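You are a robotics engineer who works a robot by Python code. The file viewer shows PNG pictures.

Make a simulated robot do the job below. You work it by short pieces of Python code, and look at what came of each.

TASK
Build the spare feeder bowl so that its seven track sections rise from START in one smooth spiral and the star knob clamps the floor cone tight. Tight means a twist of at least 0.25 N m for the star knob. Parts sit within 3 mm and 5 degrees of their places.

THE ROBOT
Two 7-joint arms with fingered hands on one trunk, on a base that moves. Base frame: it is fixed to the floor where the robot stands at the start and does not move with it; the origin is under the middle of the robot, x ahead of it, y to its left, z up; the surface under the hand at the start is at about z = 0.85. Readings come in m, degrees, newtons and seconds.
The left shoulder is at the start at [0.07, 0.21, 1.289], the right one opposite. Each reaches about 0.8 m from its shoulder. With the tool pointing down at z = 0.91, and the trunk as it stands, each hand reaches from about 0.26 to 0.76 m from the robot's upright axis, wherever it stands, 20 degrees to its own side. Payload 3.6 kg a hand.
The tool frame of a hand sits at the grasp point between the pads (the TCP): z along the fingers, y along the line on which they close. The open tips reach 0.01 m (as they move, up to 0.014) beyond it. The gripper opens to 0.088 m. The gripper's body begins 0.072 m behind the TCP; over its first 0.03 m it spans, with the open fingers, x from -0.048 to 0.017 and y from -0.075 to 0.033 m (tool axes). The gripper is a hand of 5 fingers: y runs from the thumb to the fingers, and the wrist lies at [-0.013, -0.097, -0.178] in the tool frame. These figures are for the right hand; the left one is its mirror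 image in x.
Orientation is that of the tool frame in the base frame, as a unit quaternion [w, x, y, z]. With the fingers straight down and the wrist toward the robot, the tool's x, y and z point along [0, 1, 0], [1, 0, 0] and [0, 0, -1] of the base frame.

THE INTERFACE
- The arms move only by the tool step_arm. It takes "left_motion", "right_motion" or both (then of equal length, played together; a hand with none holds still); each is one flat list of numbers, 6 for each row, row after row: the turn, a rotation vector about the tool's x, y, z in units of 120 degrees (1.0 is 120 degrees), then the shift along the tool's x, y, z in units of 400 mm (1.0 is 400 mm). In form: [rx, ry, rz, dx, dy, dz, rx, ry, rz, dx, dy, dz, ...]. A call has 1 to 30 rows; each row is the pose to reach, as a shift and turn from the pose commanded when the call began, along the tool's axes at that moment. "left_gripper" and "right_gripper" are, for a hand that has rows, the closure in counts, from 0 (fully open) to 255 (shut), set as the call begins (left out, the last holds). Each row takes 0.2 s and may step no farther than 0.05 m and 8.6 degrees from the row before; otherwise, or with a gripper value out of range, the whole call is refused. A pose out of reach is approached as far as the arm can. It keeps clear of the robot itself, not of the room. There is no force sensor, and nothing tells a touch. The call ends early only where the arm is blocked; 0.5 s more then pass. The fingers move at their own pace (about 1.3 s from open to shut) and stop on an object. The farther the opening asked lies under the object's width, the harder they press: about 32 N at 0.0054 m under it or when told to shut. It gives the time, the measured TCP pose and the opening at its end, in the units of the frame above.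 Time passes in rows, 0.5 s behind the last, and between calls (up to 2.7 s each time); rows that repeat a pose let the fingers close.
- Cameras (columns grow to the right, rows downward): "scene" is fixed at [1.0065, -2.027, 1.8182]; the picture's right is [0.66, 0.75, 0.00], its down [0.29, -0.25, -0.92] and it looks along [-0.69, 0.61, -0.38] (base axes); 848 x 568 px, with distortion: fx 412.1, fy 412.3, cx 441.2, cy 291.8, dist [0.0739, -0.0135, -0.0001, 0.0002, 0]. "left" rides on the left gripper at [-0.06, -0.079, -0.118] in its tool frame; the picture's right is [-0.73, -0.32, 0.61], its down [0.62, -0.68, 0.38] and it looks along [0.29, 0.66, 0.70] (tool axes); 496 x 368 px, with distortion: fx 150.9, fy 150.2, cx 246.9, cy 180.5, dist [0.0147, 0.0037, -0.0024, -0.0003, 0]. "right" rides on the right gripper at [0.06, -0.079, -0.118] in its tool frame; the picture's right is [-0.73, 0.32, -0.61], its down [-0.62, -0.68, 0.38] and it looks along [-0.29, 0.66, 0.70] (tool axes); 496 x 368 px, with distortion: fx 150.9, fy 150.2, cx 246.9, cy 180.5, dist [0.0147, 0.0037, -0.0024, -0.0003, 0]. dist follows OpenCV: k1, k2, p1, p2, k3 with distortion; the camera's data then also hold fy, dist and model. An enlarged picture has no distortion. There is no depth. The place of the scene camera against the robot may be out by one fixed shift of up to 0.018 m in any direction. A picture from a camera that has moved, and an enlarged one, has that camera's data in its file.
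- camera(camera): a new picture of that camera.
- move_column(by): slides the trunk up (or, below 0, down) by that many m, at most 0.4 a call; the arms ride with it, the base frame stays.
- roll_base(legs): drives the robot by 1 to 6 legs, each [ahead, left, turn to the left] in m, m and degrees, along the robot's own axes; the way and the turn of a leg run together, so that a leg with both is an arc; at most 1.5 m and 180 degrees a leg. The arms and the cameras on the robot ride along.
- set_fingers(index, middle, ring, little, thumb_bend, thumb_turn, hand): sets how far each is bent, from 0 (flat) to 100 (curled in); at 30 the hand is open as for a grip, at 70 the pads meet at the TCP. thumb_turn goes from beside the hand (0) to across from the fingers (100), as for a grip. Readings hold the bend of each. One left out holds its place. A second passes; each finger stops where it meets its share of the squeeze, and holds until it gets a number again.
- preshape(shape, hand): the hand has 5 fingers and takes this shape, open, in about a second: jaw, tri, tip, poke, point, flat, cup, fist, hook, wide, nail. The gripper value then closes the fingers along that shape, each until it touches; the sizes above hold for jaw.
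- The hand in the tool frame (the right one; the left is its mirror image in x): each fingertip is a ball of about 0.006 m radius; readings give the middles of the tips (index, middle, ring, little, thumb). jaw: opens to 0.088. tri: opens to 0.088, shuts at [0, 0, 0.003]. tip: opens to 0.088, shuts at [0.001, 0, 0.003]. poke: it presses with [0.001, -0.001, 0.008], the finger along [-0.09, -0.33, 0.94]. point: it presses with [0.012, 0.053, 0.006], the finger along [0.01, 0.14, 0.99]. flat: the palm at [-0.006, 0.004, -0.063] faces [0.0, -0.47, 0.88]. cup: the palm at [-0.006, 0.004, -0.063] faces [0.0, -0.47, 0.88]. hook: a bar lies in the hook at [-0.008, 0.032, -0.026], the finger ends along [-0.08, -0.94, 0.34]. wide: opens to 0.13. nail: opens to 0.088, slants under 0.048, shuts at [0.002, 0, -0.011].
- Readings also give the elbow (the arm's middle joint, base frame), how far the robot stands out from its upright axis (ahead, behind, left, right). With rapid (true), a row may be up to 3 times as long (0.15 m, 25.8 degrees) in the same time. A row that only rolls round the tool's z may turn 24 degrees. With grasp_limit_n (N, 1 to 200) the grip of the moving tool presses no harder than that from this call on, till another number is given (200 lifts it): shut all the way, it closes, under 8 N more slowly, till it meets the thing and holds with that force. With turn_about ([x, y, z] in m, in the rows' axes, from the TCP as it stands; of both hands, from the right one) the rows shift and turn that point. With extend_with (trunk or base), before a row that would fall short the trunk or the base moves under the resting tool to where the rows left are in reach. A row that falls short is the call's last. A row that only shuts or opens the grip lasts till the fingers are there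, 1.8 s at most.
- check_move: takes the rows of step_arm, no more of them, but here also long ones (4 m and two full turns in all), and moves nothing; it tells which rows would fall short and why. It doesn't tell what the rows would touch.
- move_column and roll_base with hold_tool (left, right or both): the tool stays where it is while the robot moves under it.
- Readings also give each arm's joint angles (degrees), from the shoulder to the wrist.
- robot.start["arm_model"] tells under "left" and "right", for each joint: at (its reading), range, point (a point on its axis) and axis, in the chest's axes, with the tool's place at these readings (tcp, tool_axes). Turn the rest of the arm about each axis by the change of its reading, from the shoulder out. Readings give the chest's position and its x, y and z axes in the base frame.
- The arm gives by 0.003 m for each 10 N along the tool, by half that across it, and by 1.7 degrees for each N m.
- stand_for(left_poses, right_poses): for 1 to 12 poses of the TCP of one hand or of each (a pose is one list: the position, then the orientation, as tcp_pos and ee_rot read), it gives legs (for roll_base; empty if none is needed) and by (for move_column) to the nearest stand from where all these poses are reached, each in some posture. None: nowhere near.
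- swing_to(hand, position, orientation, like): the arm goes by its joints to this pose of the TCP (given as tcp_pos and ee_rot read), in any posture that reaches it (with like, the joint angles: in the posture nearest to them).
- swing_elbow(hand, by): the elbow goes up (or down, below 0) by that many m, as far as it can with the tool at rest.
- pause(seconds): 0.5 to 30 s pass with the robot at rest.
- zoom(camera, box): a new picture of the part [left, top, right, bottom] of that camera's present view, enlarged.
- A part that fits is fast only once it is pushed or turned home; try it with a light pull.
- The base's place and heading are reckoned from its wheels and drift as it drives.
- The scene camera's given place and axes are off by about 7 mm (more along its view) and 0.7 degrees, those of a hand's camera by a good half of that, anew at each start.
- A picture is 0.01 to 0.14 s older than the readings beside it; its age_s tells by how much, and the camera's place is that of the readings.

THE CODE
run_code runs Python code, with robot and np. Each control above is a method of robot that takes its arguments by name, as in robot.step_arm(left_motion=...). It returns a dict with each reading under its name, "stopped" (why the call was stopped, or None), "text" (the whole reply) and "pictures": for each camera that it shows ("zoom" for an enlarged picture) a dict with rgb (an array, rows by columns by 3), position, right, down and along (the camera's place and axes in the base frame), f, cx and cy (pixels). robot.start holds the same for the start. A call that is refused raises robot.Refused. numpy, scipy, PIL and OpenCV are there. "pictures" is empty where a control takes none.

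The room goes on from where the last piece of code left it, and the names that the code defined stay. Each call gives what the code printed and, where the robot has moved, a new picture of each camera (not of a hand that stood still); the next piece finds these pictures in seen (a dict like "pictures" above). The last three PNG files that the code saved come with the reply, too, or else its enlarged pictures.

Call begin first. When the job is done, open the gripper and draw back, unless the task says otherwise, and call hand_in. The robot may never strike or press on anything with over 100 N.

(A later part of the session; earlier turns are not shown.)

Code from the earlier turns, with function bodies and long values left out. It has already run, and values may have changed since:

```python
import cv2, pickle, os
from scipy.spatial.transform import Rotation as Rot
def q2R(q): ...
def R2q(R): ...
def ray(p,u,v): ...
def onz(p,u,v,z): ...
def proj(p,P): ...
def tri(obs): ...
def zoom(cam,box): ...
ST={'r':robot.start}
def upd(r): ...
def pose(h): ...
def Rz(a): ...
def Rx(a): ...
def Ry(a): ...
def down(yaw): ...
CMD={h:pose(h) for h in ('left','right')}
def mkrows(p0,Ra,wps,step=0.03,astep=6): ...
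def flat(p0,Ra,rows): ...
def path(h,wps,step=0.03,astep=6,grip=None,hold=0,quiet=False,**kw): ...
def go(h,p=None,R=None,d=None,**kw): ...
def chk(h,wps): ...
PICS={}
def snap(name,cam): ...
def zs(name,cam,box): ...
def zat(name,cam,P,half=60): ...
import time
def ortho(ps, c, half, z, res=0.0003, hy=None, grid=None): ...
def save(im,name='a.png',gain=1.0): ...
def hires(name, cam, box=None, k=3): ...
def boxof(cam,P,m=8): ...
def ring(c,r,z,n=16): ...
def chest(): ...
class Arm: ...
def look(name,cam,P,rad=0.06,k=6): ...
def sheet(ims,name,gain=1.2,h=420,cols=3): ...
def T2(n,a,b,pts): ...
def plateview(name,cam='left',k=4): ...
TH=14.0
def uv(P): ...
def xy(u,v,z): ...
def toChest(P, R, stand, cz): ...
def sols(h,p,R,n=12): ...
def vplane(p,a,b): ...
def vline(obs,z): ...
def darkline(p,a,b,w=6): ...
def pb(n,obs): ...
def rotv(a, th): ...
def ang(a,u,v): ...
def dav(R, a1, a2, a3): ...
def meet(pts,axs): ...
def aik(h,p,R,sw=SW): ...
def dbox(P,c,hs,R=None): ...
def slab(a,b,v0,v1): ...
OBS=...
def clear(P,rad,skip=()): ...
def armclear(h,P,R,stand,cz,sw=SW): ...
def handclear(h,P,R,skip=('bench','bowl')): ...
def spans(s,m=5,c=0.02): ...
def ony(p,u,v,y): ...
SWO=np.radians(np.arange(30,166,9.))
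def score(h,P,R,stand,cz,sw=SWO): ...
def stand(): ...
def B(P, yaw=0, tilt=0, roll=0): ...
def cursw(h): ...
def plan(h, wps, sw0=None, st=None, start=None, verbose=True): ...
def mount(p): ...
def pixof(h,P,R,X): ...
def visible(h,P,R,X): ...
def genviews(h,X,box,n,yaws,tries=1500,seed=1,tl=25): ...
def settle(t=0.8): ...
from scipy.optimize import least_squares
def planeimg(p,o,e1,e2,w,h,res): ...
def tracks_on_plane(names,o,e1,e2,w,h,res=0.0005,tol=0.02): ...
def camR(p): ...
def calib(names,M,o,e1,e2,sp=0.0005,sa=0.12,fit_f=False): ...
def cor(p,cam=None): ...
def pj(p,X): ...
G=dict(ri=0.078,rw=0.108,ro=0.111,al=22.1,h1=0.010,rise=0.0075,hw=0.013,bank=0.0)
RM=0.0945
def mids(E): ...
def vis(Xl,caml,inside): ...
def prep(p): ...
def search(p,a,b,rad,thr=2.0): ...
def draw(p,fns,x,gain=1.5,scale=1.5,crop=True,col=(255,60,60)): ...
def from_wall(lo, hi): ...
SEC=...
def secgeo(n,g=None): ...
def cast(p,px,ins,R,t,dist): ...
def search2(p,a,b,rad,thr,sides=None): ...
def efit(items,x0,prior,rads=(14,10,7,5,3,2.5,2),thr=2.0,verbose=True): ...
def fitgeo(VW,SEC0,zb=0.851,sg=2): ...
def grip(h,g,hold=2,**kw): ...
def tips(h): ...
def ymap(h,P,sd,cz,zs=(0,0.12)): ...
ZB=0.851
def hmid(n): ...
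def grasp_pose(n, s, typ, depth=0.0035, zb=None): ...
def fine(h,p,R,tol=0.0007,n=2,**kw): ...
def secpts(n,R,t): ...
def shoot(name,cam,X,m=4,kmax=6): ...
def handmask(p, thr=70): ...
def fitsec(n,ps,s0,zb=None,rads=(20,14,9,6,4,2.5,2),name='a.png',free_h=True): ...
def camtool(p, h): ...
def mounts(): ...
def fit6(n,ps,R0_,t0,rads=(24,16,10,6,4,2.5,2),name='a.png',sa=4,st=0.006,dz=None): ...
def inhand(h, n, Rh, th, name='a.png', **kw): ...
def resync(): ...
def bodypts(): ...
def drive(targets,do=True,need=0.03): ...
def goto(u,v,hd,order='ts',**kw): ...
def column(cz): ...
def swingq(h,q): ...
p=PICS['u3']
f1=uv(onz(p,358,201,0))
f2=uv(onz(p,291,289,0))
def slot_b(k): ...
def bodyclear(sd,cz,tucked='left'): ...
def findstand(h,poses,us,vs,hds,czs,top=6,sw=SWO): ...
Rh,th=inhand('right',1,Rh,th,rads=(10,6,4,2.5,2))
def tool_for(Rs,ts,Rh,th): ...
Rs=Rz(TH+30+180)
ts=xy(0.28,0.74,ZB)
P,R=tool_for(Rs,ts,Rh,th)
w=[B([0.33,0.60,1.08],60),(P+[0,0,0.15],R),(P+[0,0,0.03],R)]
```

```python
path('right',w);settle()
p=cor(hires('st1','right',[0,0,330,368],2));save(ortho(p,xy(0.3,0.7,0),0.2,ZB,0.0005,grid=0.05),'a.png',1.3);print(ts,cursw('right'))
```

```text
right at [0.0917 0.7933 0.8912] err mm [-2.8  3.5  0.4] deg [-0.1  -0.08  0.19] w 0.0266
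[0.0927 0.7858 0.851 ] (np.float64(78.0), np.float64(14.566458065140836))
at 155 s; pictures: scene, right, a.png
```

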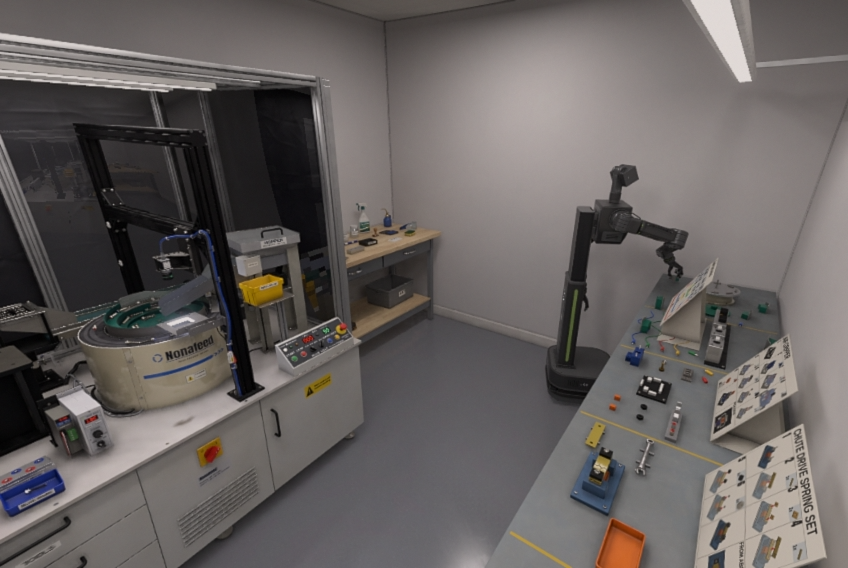

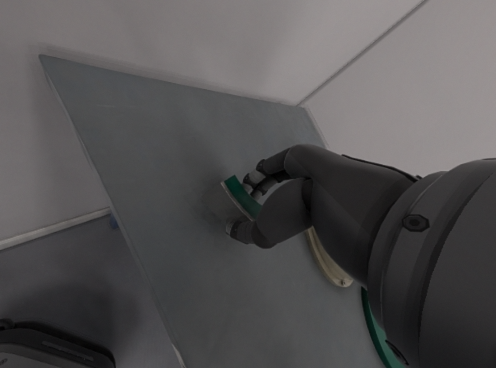

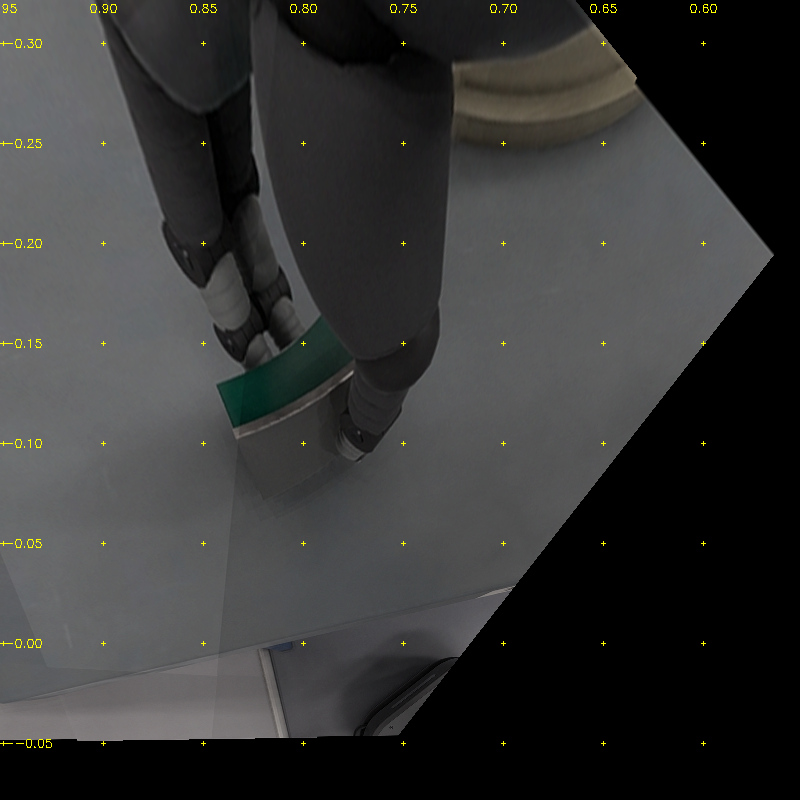

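```python
def descend(h,n,dz=0.001,hold=1):
    for i in range(n):
        go(h,d=[0,0,-dz],quiet=True,hold=hold);P,R=pose(h)
        print('  cmd z %.4f z %.4f dxy'%(CMD[h][0][2],P[2]),np.round((P-CMD[h][0])[:2]*1e3,1),'rot',np.round(np.degrees(Rot.from_matrix(R@CMD[h][1].T).as_rotvec()),2),'w',ST['r'][h+'_grip_width'],np.round(tips(h)[[0,1,4]],1).ravel())
fine('right',P+[0,0,0.005],R,step=0.008,n=0);print('expect contact at',P[2])
descend('right',7)
```

```text
right at [0.096  0.7888 0.8651] uv [0.284  0.7421 0.8651] err mm [ 1.5 -1.  -0.7] deg [-0.09 -0.09 -0.27] sw (np.float64(81.0), np.float64(15.649483638708546)) w 0.0268
expect contact at 0.8607888607939161
  cmd z 0.8642 z 0.8640 dxy [-0.6  1.6] rot [-0.19 -0.16 -0.08] w 0.0268 [  7.   18.7   2.9  -6.6  18.6   3.    0.5 -22.2   1.9]
  cmd z 0.8632 z 0.8634 dxy [-2.3  2.3] rot [-0.19 -0.16 -0.08] w 0.0268 [  7.   18.7   2.9  -6.6  18.6   3.    0.5 -22.2   1.9]
  cmd z 0.8622 z 0.8634 dxy [-0.7  0.1] rot [-0.19 -0.16 -0.08] w 0.0268 [  7.   18.7   2.9  -6.6  18.6   3.    0.5 -22.2   1.9]
  cmd z 0.8612 z 0.8629 dxy [-0.3  0.1] rot [-0.19 -0.16 -0.08] w 0.0268 [  7.   18.7   2.9  -6.6  18.6   3.    0.5 -22.2   1.9]
  cmd z 0.8602 z 0.8619 dxy [-1.5  0.5] rot [-0.09 -0.21 -0.08] w 0.0268 [  7.   18.7   2.9  -6.6  18.6   3.    0.5 -22.2   1.9]
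  cmd z 0.8592 z 0.8618 dxy [-1.4  0.5] rot [-0.09 -0.21 -0.08] w 0.0269 [  7.   18.7   2.9  -7.5  17.7   2.9   0.5 -22.2   1.9]
  cmd z 0.8582 z 0.8611 dxy [-0.6  0.6] rot [-0.04 -0.11 -0.08] w 0.0267 [  7.   17.8   3.2  -7.5  17.7   2.9   0.5 -22.2   1.9]
at 161 s; pictures: scene, right
```

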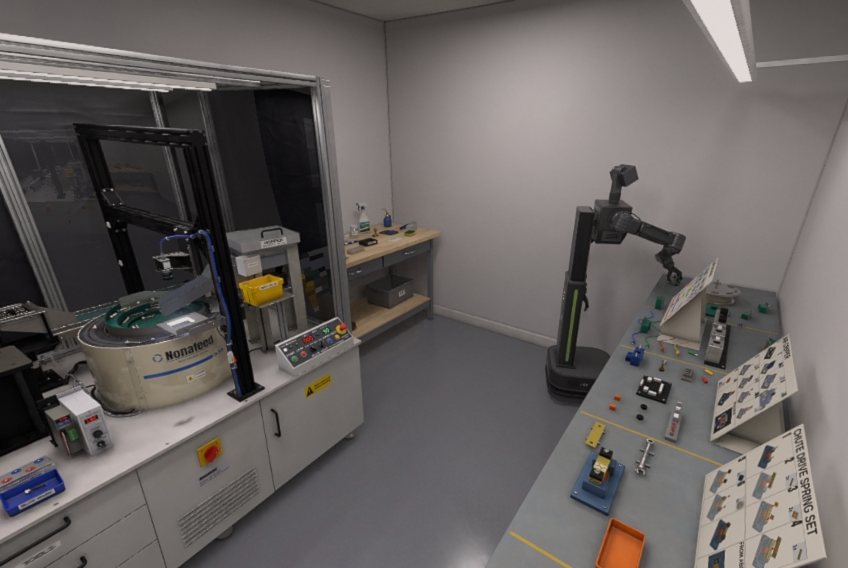

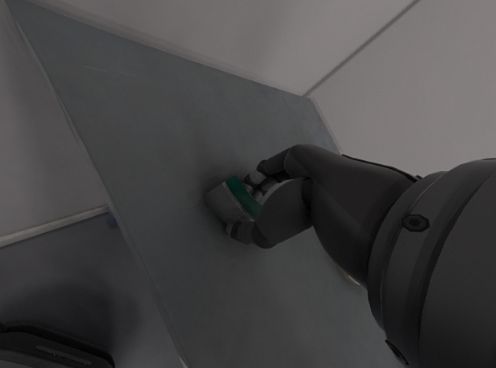

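```python
go('right',d=[0,0,0.002],quiet=True);grip('right',90,hold=4);go('right',d=[0,0,0.10],step=0.015);settle()
p=shoot('h1c','right',secpts(1,Rs,ts),m=14)
x=fitsec(1,p,[ts[0],ts[1],TH+210],rads=(40,28,18,10,6,4,2.5,2));SEC[1]=list(x[:3])
w=[B([0.33,0.66,1.06],40),B([0.42,0.50,1.06],30)];plan('right',w);path('right',w);settle()
p=plateview('pr1','right',4);save(p,'b.png',1.3)
```

```text
right at [0.0941 0.7882 0.9586] err mm [-3.1  1.9 -1.6] deg [-0.1   0.04 -0.08] w 0.0555
  edges [(135, 167)] rms 0.36
sec 1 [  0.0955   0.7819 223.1597] uv [0.2818 0.7355] yaw_b 209.2 z 0.8517 dh 1.2 mm sd [0.11 0.04 0.08 0.46 0.4 ]
a.png cell 497 409
rows 12 unreach [] sw 63..69 end 69 min margin 17 arm clear 0.139 self 0.193 hand (0.165, 1, 'board')
right at [0.2826 0.5876 1.0611] err mm [-4.   0.8  1.1] deg [ 0.    0.   -0.01] w 0.0555
at 170 s; pictures: scene, right, a.png, b.png
```

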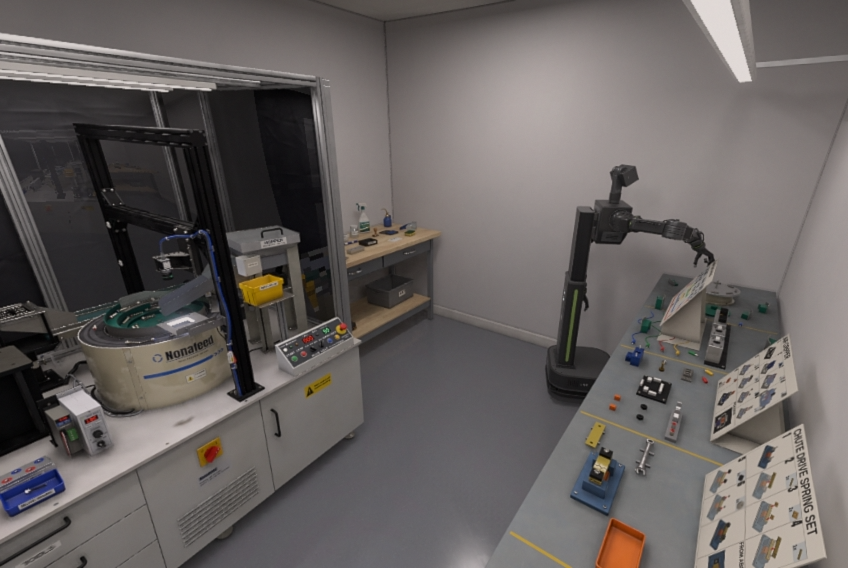

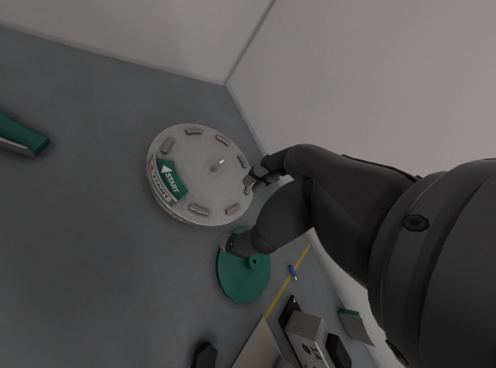

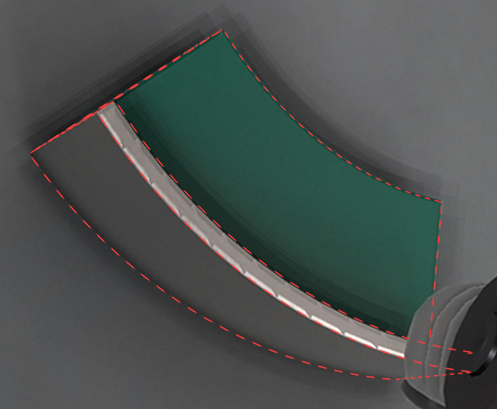

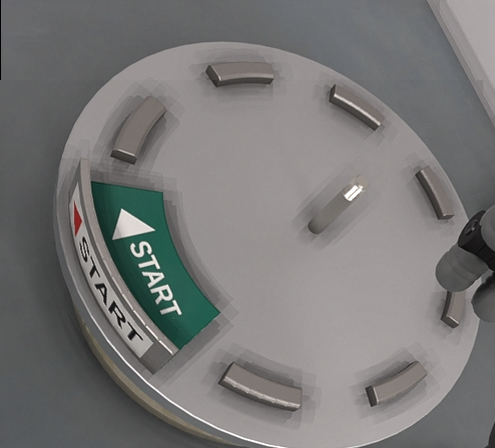

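```python
PC=np.array([0.3375,0.7058,0.92])+xy(0.008,0,0)
XP=ring(PC,0.10,0.92,10)
CV=genviews('right',XP,([0.36,0.45,1.02],[0.62,0.76,1.12]),6,(-20,110),3000,tl=22)
o=plan('right',CV);print(chk('right',CV))
```

```text
247 [([0.54, 0.49, 1.06], [35.0, 7.0, -2.0]), ([0.43, 0.48, 1.11], [-11.0, 16.0, 17.0]), ([0.41, 0.62, 1.1], [52.0, -21.0, -21.0]), ([0.52, 0.71, 1.12], [82.0, 3.0, -3.0]), ([0.57, 0.57, 1.04], [108.0, -8.0, -15.0]), ([0.37, 0.71, 1.08], [104.0, 18.0, -18.0])]
rows 43 unreach [] sw 66..78 end 66 min margin 16 arm clear 0.077 self 0.196 hand (0.135, 0, 'board')
every row is in reach
right fingertips at the last pose, as now bent (base frame): [[0.163, 0.805, 1.066], [0.174, 0.812, 1.071], [0.183, 0.792, 1.132], [0.188, 0.796, 1.14], [0.199, 0.75, 1.091]]
at 170 s; pictures: scene
```

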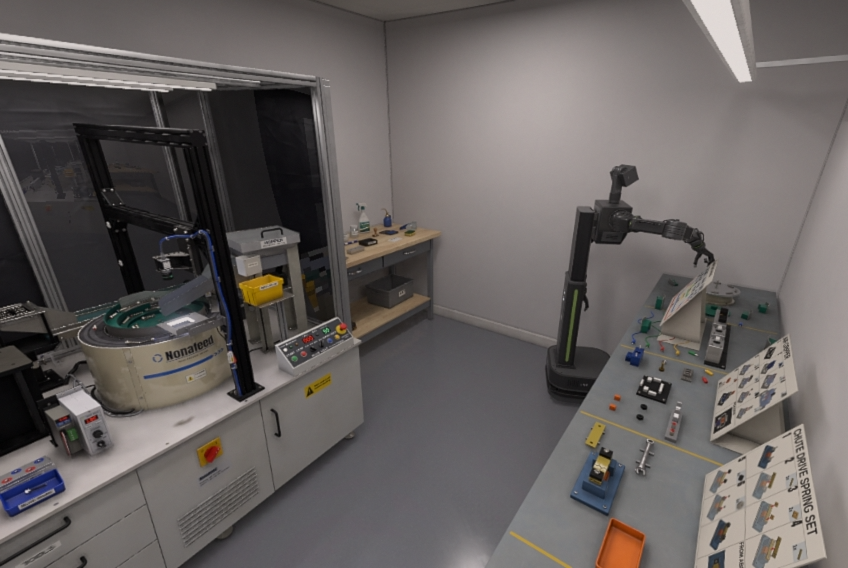

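```python
CC=xy(0.524,0.385,0.855)
for i,w in enumerate(CV):
    path('right',[w],quiet=True);settle();p=plateview('pr%d'%(i+2),'right',6);print(i,cursw('right'),p['rgb'].shape)
    if visible('right',*pose('right'),ring(CC,0.078,0.855)).mean()>0.7:
        shoot('cn%d'%i,'right',ring(CC,0.085,0.855),kmax=6);print('  cone')
save(PICS['pr2'],'a.png',1.3);save(PICS['pr6'],'b.png',1.3)
sheet([cv2.resize(PICS['pr%d'%i]['rgb'],None,fx=.4,fy=.4,interpolation=cv2.INTER_AREA) for i in range(2,8)],'c.png',1.2)
```

```text
0 (np.float64(72.0), np.float64(32.4146971689503)) (939, 1194, 3)
  cone
1 (np.float64(78.0), np.float64(15.257314122614162)) (628, 722, 3)
2 (np.float64(66.0), np.float64(21.19020982137873)) (965, 770, 3)
3 (np.float64(78.0), np.float64(23.05093032741206)) (961, 1249, 3)
4 (np.float64(96.00000000000001), np.float64(12.109167910572793)) (1053, 1193, 3)
5 (np.float64(66.0), np.float64(31.390025097868204)) (859, 1033, 3)
c.png cell 500 421
at 189 s; pictures: scene, right, a.png, b.png, c.png
```

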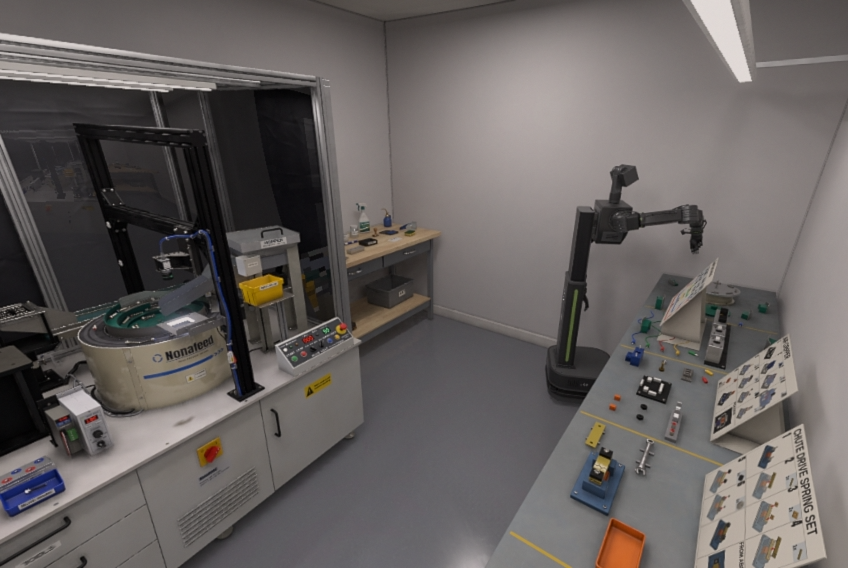

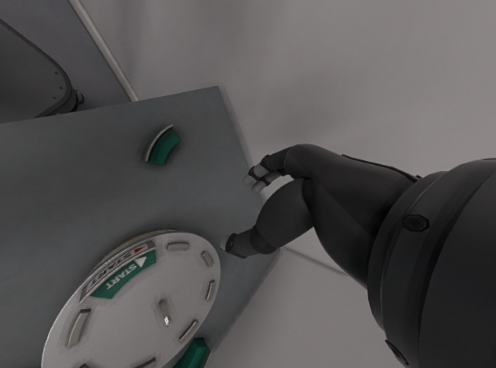

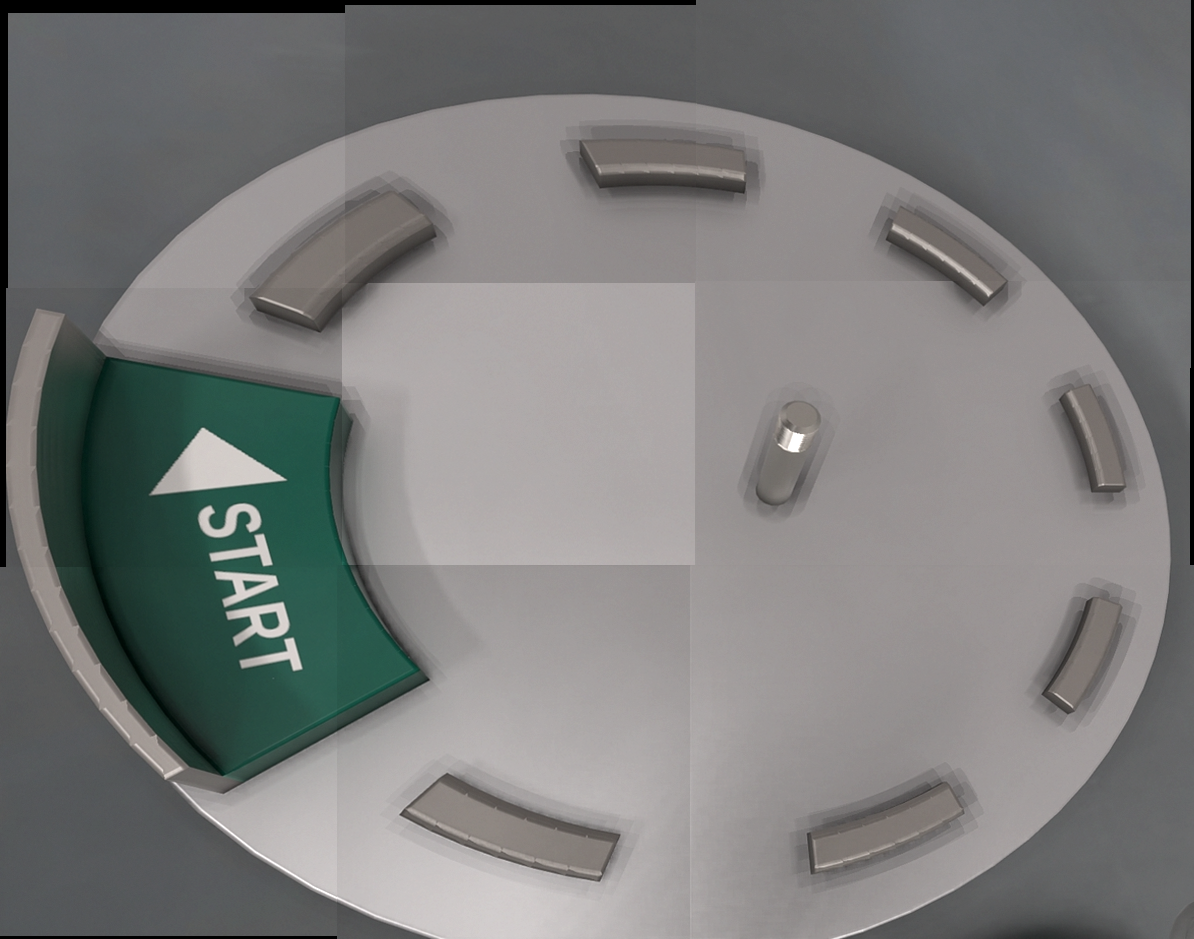

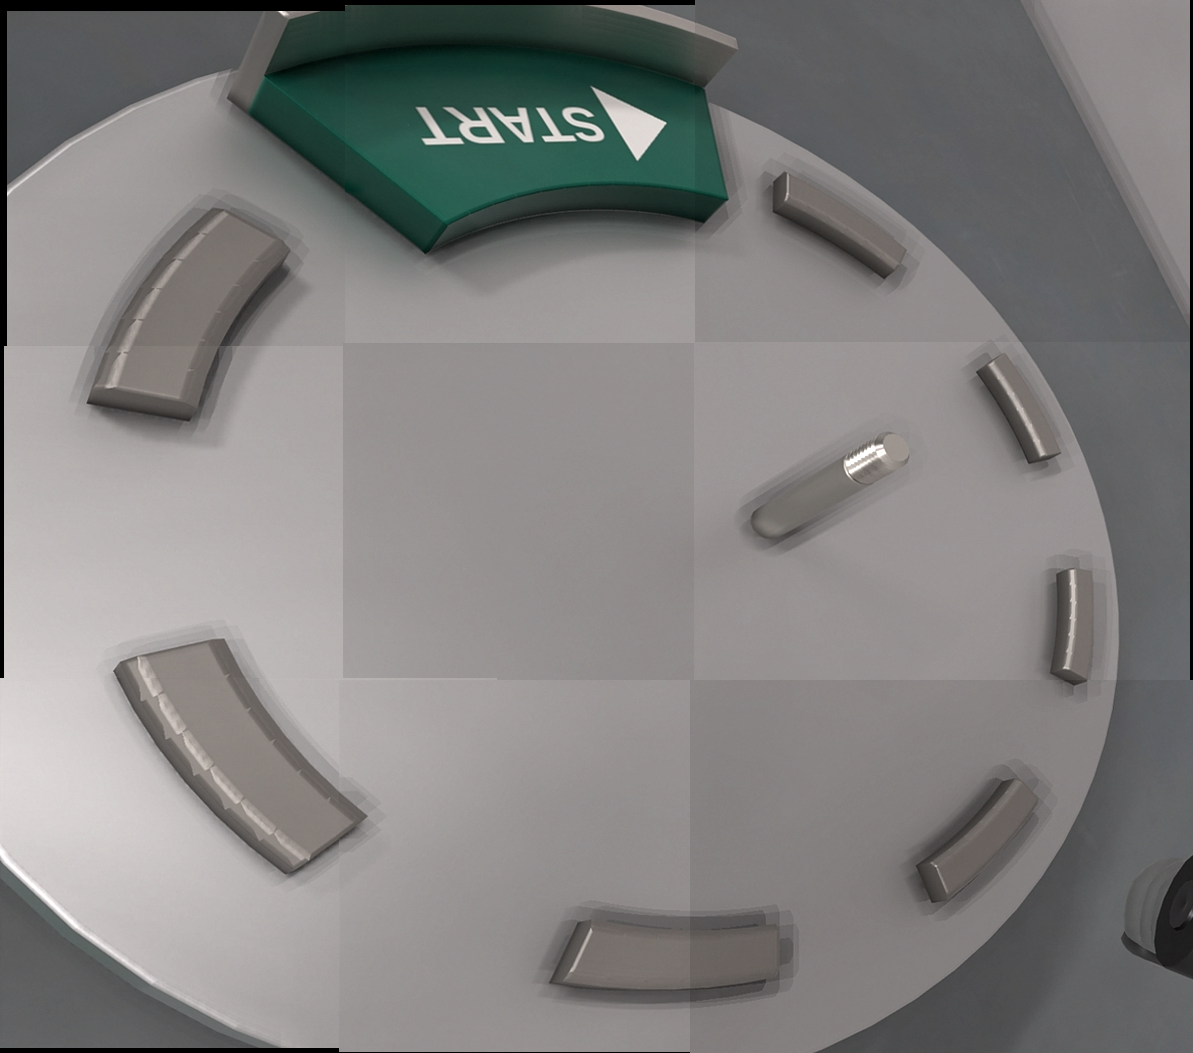

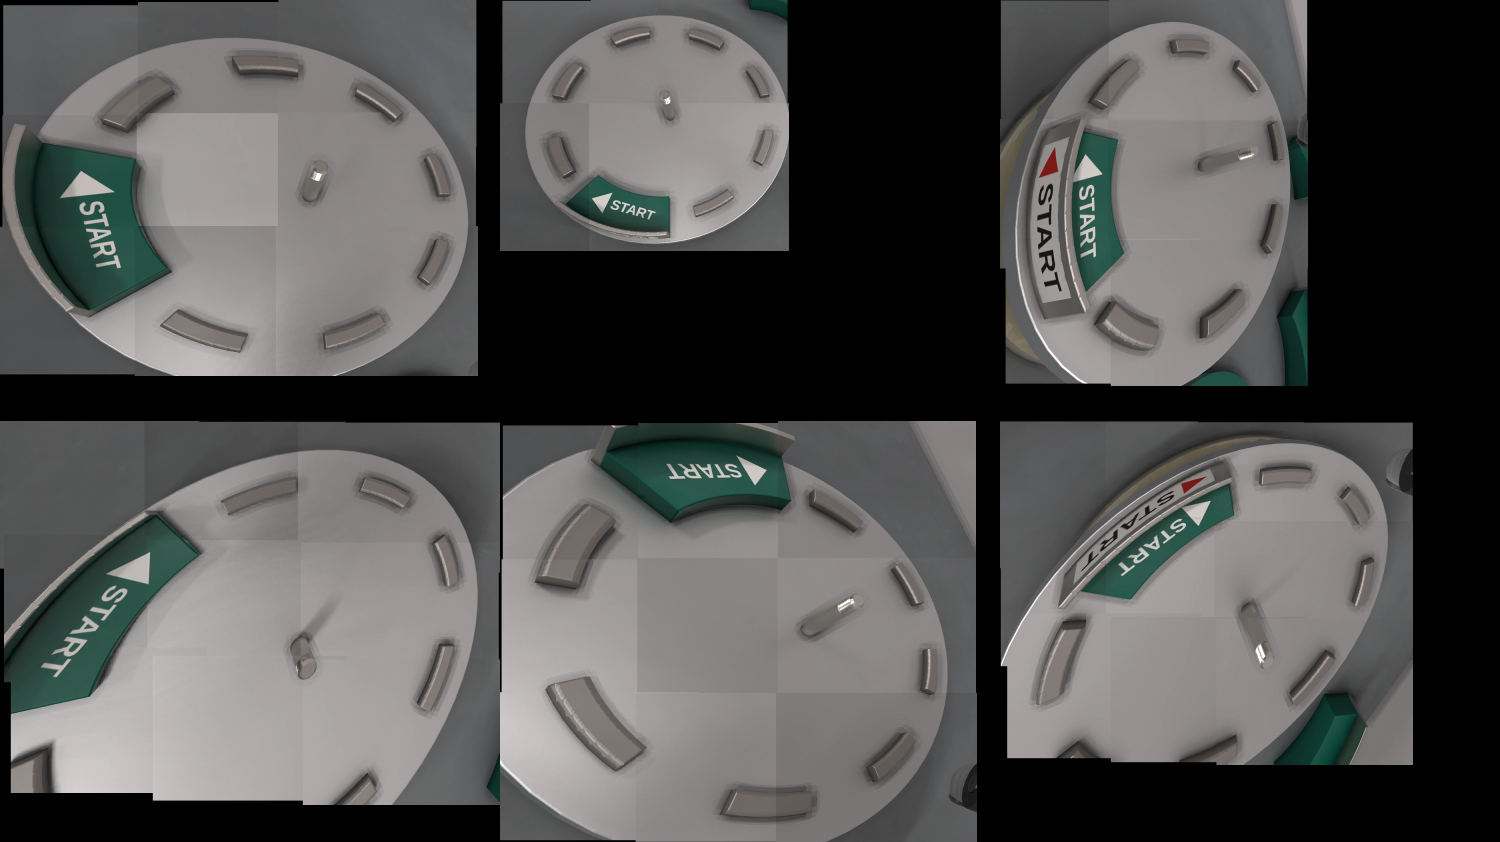

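```python
K=dict(k0=0.0872,k1=0.0975,ka=11.0,kh=0.005,kc=0.0012,rim=0.116,rz=0.0003)
def keygeo(k=None,slots=range(1,8),rim=True):
    k=k or K;E={};al=np.radians(k['ka'])
    c=lambda r,p,z: np.stack(np.broadcast_arrays(r*np.cos(p),r*np.sin(p),z+0*p+0*r),-1)
    for s in slots:
        a0=-np.radians(45*s)
        for nm,z,ins in (('b',0,0),('m',k['kh']-k['kc'],0),('t',k['kh'],k['kc'])):
            a=al-ins/0.092;ph=a0+np.linspace(-a,a,7);r=np.linspace(k['k0']+ins,k['k1']-ins,3)
            E['%d%si'%(s,nm)]=c(r[0],ph,z);E['%d%so'%(s,nm)]=c(r[-1],ph,z);E['%d%sl'%(s,nm)]=c(r,ph[0],z);E['%d%sh'%(s,nm)]=c(r,ph[-1],z)
    if rim: E['rim']=c(k['rim'],np.linspace(0,2*np.pi,73),-k['rz'])
    def inside(X,e=0.0002):
        r=np.hypot(X[...,0],X[...,1]);p=np.arctan2(X[...,1],X[...,0]);z=X[...,2];s=np.round(-p/(np.pi/4)).astype(int);dp=np.abs(p+s*np.pi/4);s=s%8
        ch=np.maximum(z-(k['kh']-k['kc']),0)+e
        key=(s>0)&(z>-1e-4)&(z<k['kh']-e)&(r>k['k0']+ch)&(r<k['k1']-ch)&(dp<al-ch/0.092)
        out=key|((z<-e-k['rz'])&(z>-0.008)&(r<k['rim']-e))|((r<0.004)&(z>0)&(z<0.04))
        pr=np.isin(s,PLACED)
        hf=G['h1']+(s-1)*G['rise']+G['rise']*(0.5-(p+np.round(-p/(np.pi/4))*np.pi/4)/(np.pi/4))
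        return out|(pr&(z>0)&(r>G['ri'])&(r<G['ro'])&((z<hf)|((r>G['rw'])&(z<hf+G['hw']))))
    def cls(X,Xp):
        r=np.hypot(X[:,0],X[:,1]);s=np.round(-np.arctan2(X[:,1],X[:,0])/(np.pi/4)).astype(int)%8
        return np.where(X[:,2]<-5e-5,np.where(Xp[:,2]<-k['rz']-2e-4,3,2),np.where(np.isin(s,PLACED)|(r<0.01),9,4))
    inside.cls=cls;inside.sil=True
    return E,inside
PLACED=[0]
_s2=search2
def search2(p,a,b,rad,thr,sides=None):
    if sides is None or not getattr(sides,'sil',False): return _s2(p,a,b,rad,thr,sides)
    store=[]
    def sd(px): c=sides(px);store.append(c);return c
    q,n,ok,wt=_s2(p,a,b,rad,thr,sd);cm,cp=store
    good=((cm==2)&np.isin(cp,(4,0)))|((cp==2)&np.isin(cm,(4,0)))
    return q,n,ok&good,np.where(good,0.8,0)
def efit(items,x0,prior,rads=(14,10,7,5,3,2.5,2),thr=2.0,verbose=True):
    x=np.array(x0,float)
    for rad in rads:
        obs=[]
        for p,fn in items:
            E,ins,R,t=fn(x);A,Bb,lab=mids(E);cl=R.T@(p['position']-t);v=vis((A+Bb)/2,cl,ins) if ins else np.ones(len(A),bool);sides=None
            if 'occ' in p and getattr(fn,'occ',True): v&=~p['occ']((A+Bb)/2@R.T+t,p['position'])
            idx=np.where(v)[0]
            if len(idx)==0: obs.append((idx,np.zeros((0,2)),np.zeros((0,2)),0,np.zeros(0)));continue
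            A,Bb=A[idx],Bb[idx]
            if ins is not None and hasattr(ins,'cls'):
                dist=np.linalg.norm((A+Bb)/2-cl,axis=1);sides=lambda px: cast(p,px,ins,R,t,dist);sides.sil=getattr(ins,'sil',False)
            q,n,ok,wt=search2(p,pj(p,A@R.T+t),pj(p,Bb@R.T+t),rad,thr,sides);obs.append((idx[ok],q[ok],n[ok],len(idx),wt[ok]))
        def f(x):
            out=[];cache={}
            for (p,fn),(k,q,n,v,wt) in zip(items,obs):
                if id(fn) not in cache:
                    E,ins,R,t=fn(x);A=np.concatenate([e[:-1]+e[1:] for e in E.values()])/2;cache[id(fn)]=A@R.T+t
                e=((pj(p,cache[id(fn)][k])-q)*n).sum(1);c=max(rad/4,0.6);out.append(wt*np.sign(e)*c*np.sqrt(np.log1p((e/c)**2)))
            return np.r_[np.concatenate(out),prior(x)]
        s=least_squares(f,x,x_scale='jac',max_nfev=8);x=s.x
    sd=np.sqrt(np.diag(np.linalg.pinv(s.jac.T@s.jac)))*0.7
    if verbose: print('  edges',[(len(o[0]),o[3]) for o in obs],'rms %.2f'%np.sqrt((s.fun**2).mean()))
    return x,sd
from functools import lru_cache
@lru_cache(maxsize=200)
def _kg(t,slots): return keygeo(dict(t),slots)
@lru_cache(maxsize=200)
def _sg(n,t): return secgeo(n,dict(t))
def kg(k=None): return _kg(tuple((k or K).items()),tuple(s for s in range(1,8) if s not in PLACED))
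def sg(n,g=None): return _sg(n,tuple((g or G).items()))
def slot(k,Rp,tp):
    R=Rp@Rz(-45*k);return R,tp+R@[RM,0,0]
def platefns(posefn,kf=lambda x:K,gf=lambda x:G):
    f1=lambda x:(*kg(kf(x)),*posefn(x))
    return [f1]+[(lambda n:lambda x:(*sg(n,gf(x)),*slot(n,*posefn(x))))(n) for n in PLACED]
a,b=cor('pr2'),cor('pr6')
st=tri([(a,800,417),(b,895,449)]);print(st,tri([(a,772,490),(b,769,523)]))
c1=tri([(a,429,679),(b,427,253)])[0];c2=tri([(a,339,398),(b,728,199)])[0];print(c1,c2)
PL=np.array([st[0][0],st[0][1],c1[2],np.degrees(np.arctan2(*((c1+c2)/2-st[0])[1::-1]))]);print(PL)
```

```text
(array([0.3489, 0.6966, 0.966 ]), [0.0007259995667941533, 0.0007259995667940866]) (array([0.3487, 0.6976, 0.9145]), [0.0005518862696801783, 0.0005518862696802263])
[0.2844 0.6516 0.9157] [0.271  0.7094 0.9274]
[   0.3489    0.6966    0.9157 -167.2172]
at 189 s; pictures: none, as the robot has not moved
```

```python
kk=['k0','k1','ka','kh','kc','rim'];ks=np.array([1e-3,1e-3,1,1e-3,1e-3,1e-3]);gk=['ri','rw','ro','al','h1','hw'];gs=np.array([1e-3,1e-3,1e-3,1,1e-3,1e-3])
def viewpose(p,R,t,d):
    # small error of the view, as a move of the object about the camera
    Rd=cv2.Rodrigues(d[3:])[0];return Rd@R,p['position']+Rd@(t-p['position'])+d[:3]
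ps=[cor('pr%d'%i) for i in range(2,8)];items=[];FN=[]
for j,p in enumerate(ps):
    pf=(lambda p,j:lambda x:viewpose(p,Rx(x[16])@Ry(x[17])@Rz(x[3]),x[:3],x[18+6*j:24+6*j]))(p,j)
    f=platefns(pf,lambda x:dict(K,**dict(zip(kk,x[4:10]))),lambda x:dict(G,**dict(zip(gk,x[10:16]))));FN.append(f);items+=[(p,a) for a in f]
x0=np.r_[PL,[K[k] for k in kk],[G[k] for k in gk],0,0,np.zeros(36)];vs=np.tile(np.r_[[0.0006]*3,[np.radians(0.12)]*3],6)
pr=lambda s:lambda x:np.r_[(x[4:10]-x0[4:10])/ks/s,(x[10:16]-x0[10:16])/gs/s,x[16:18]/0.3,x[18:]/vs]
t=time.time();x,sd=efit(items,x0,pr(0.3),rads=(20,12,8));x,sd=efit(items,x,pr(2),rads=(6,4,3,2.5));print(time.time()-t)
print(x[:4],x[16:18],dict(zip(kk,np.round(x[4:10]/ks,2).tolist())),dict(zip(gk,np.round(x[10:16]/gs,2).tolist())));print(np.round(x[18:].reshape(6,6)*np.r_[[1e3]*3,[57.3]*3],2))
save(draw(ps[0],FN[0],x,1.3,1.0),'a.png');save(draw(ps[4],FN[4],x,1.3,1.0),'b.png')
```

```text
edges [(73, 402), (133, 172), (77, 408), (152, 166), (101, 389), (83, 135), (53, 408), (131, 175), (84, 393), (103, 171), (65, 399), (120, 138)] rms 1.28
  edges [(177, 361), (105, 172), (184, 360), (150, 167), (156, 345), (67, 132), (121, 358), (127, 175), (163, 354), (106, 172), (139, 356), (93, 135)] rms 0.45
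19.168123483657837
[   0.3491    0.6944    0.9214 -166.9262] [-0.0601  0.047 ] {'k0': 87.32, 'k1': 89.52, 'ka': 10.68, 'kh': 4.58, 'kc': 1.12, 'rim': 113.96} {'ri': 77.1, 'rw': 106.86, 'ro': 109.93, 'al': 22.05, 'h1': 12.01, 'hw': 17.22}
[[-0.78 -0.28  0.12  0.03  0.09  0.  ]
 [ 0.31  0.45  0.17  0.01  0.04  0.03]
 [-0.16  0.42  0.09  0.07 -0.01 -0.02]
 [-0.5  -0.53  0.73 -0.11  0.05  0.01]
 [ 0.21 -0.2  -0.34 -0.07 -0.2  -0.03]
 [ 0.91  0.13 -0.77  0.03  0.08  0.1 ]]
at 189 s; pictures: a.png, b.png
```

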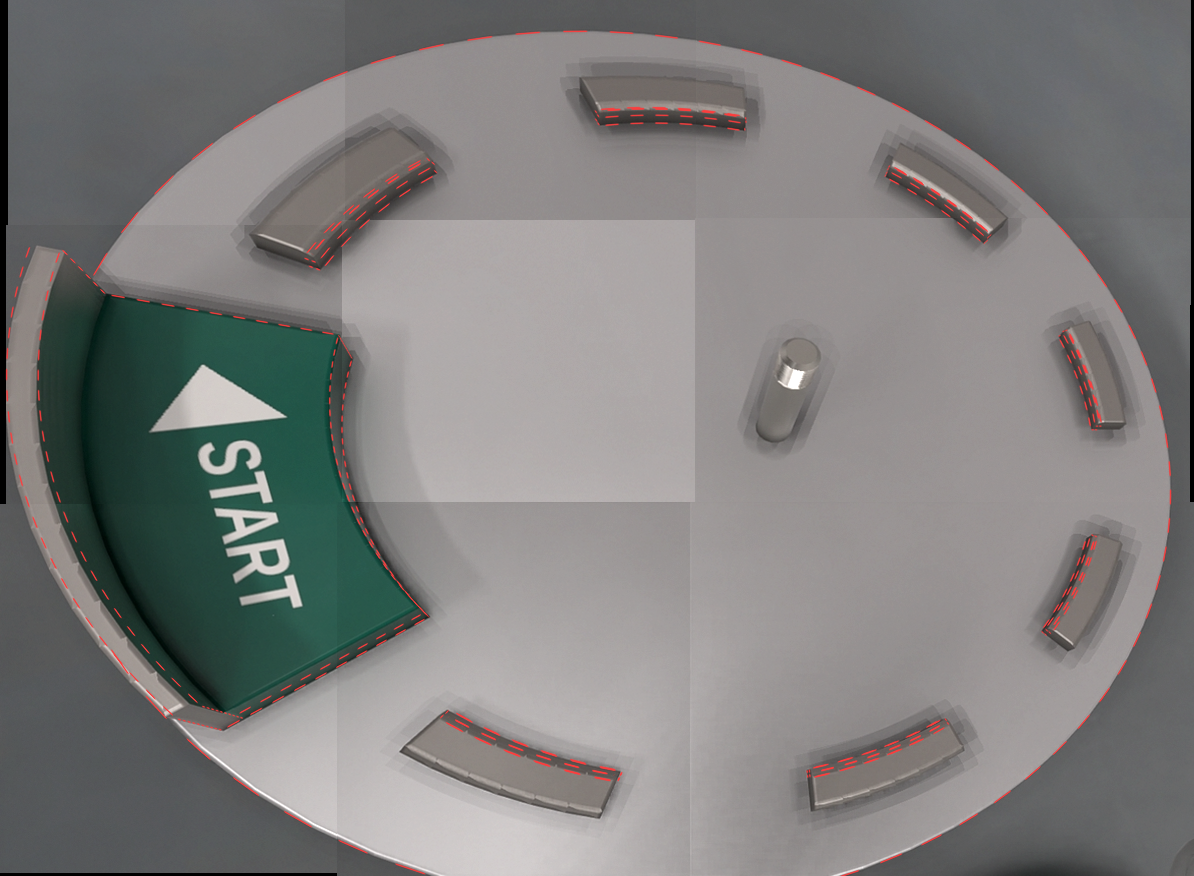

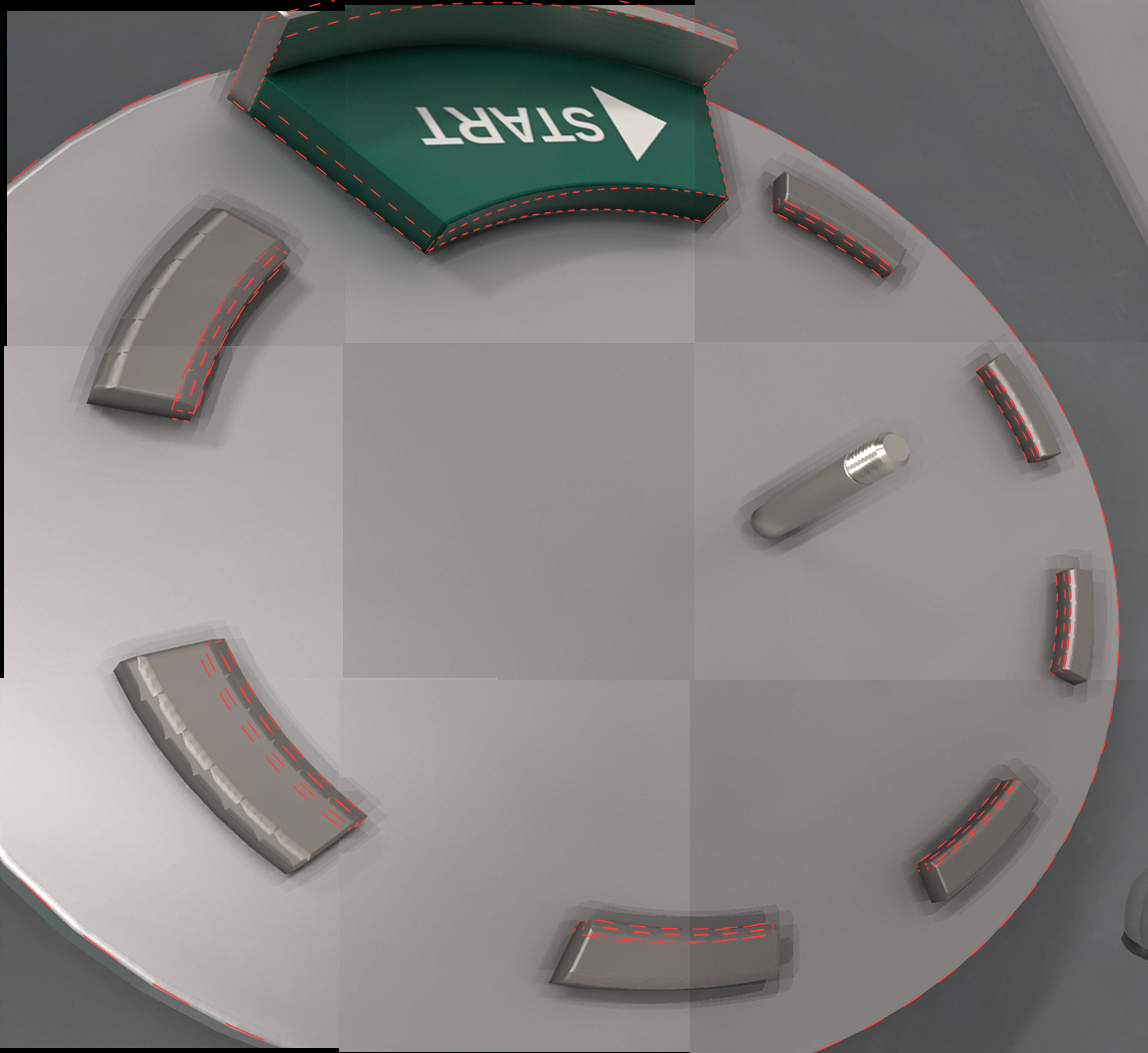

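```python
_keygeo=keygeo
def keygeo(k=None,slots=range(1,8),rim=True):
    E,ins=_keygeo(k,slots,rim);return {a:b for a,b in E.items() if a=='rim' or a[1]=='b'},ins
_kg.cache_clear()
G.update(ri=0.0771,rw=0.107,ro=0.110,al=22.05,h1=0.012,hw=0.016);K.update(k0=0.0873,k1=0.097,ka=10.7,kh=0.0045,kc=0.001,rim=0.114)
G0=dict(rise=0.005,h1=0.012,hw=0.016)
def gof(n,g): return dict(g,**G0) if n==0 else g
def platefns(posefn,kf=lambda x:K,gf=lambda x:G,g0=None):
    f1=lambda x:(*kg(kf(x)),*posefn(x))
    return [f1]+[(lambda n:lambda x:(*sg(n,dict(gf(x),**g0(x)) if (g0 and n==0) else gof(n,gf(x))),*slot(n,*posefn(x))))(n) for n in PLACED]
kk=['k0','k1','ka','rim'];ks=np.array([1e-3,1e-3,1,1e-3]);gk=['ri','rw','ro','al'];gs=np.array([1e-3,1e-3,1e-3,1]);g0k=['rise','h1','hw']
xo=x.copy();items=[];FN=[]
for j,p in enumerate(ps):
    pf=(lambda p,j:lambda x:viewpose(p,Rx(x[16])@Ry(x[17])@Rz(x[3]),x[:3],x[18+6*j:24+6*j]))(p,j)
    f=platefns(pf,lambda x:dict(K,**dict(zip(kk,x[4:8]))),lambda x:dict(G,**dict(zip(gk,x[8:12]))),lambda x:dict(zip(g0k,x[12:15])));FN.append(f);items+=[(p,a) for a in f]
x0=np.r_[xo[:4],[K[k] for k in kk],[G[k] for k in gk],[G0[k] for k in g0k],0,0,0,xo[18:]];sv=np.r_[ks,gs,[1e-3]*4]
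pr=lambda s:lambda x:np.r_[(x[4:16]-x0[4:16])/sv/s,x[16:18]/0.3,x[18:]/vs]
x,sd=efit(items,x0,pr(1),rads=(7,6,4,3,2.5,2.5))
print(x[:4],x[16:18],dict(zip(kk+gk+g0k,np.round(x[4:15]/sv[:11],2).tolist())),np.round(sd[4:15]/sv[:11],2));print(np.round(x[18:].reshape(6,6)*np.r_[[1e3]*3,[57.3]*3],2))
save(draw(ps[0],FN[0],x,1.3,1.0),'a.png');save(draw(ps[4],FN[4],x,1.3,1.0),'b.png')
```

```text
edges [(117, 132), (144, 172), (116, 133), (151, 166), (103, 130), (123, 132), (84, 128), (126, 172), (97, 126), (126, 172), (81, 133), (133, 136)] rms 0.33
[   0.349     0.6945    0.9212 -166.9617] [-0.0436  0.0773] {'k0': 87.42, 'k1': 97.52, 'ka': 10.69, 'rim': 114.06, 'ri': 77.22, 'rw': 106.97, 'ro': 110.09, 'al': 22.1, 'rise': 0.04, 'h1': 11.65, 'hw': 16.06} [0.12 0.13 0.02 0.16 0.11 0.15 0.15 0.01 0.08 0.08 0.06]
[[-0.61 -0.18  0.03  0.02  0.08  0.04]
 [ 0.23  0.17  0.06  0.05  0.01  0.01]
 [ 0.28  0.48  0.06  0.03  0.    0.  ]
 [-0.33 -0.37  0.43 -0.13  0.03 -0.03]
 [ 0.52 -0.13 -0.41 -0.08 -0.15 -0.03]
 [-0.09  0.03 -0.16  0.06  0.05  0.04]]
at 189 s; pictures: a.png, b.png
```

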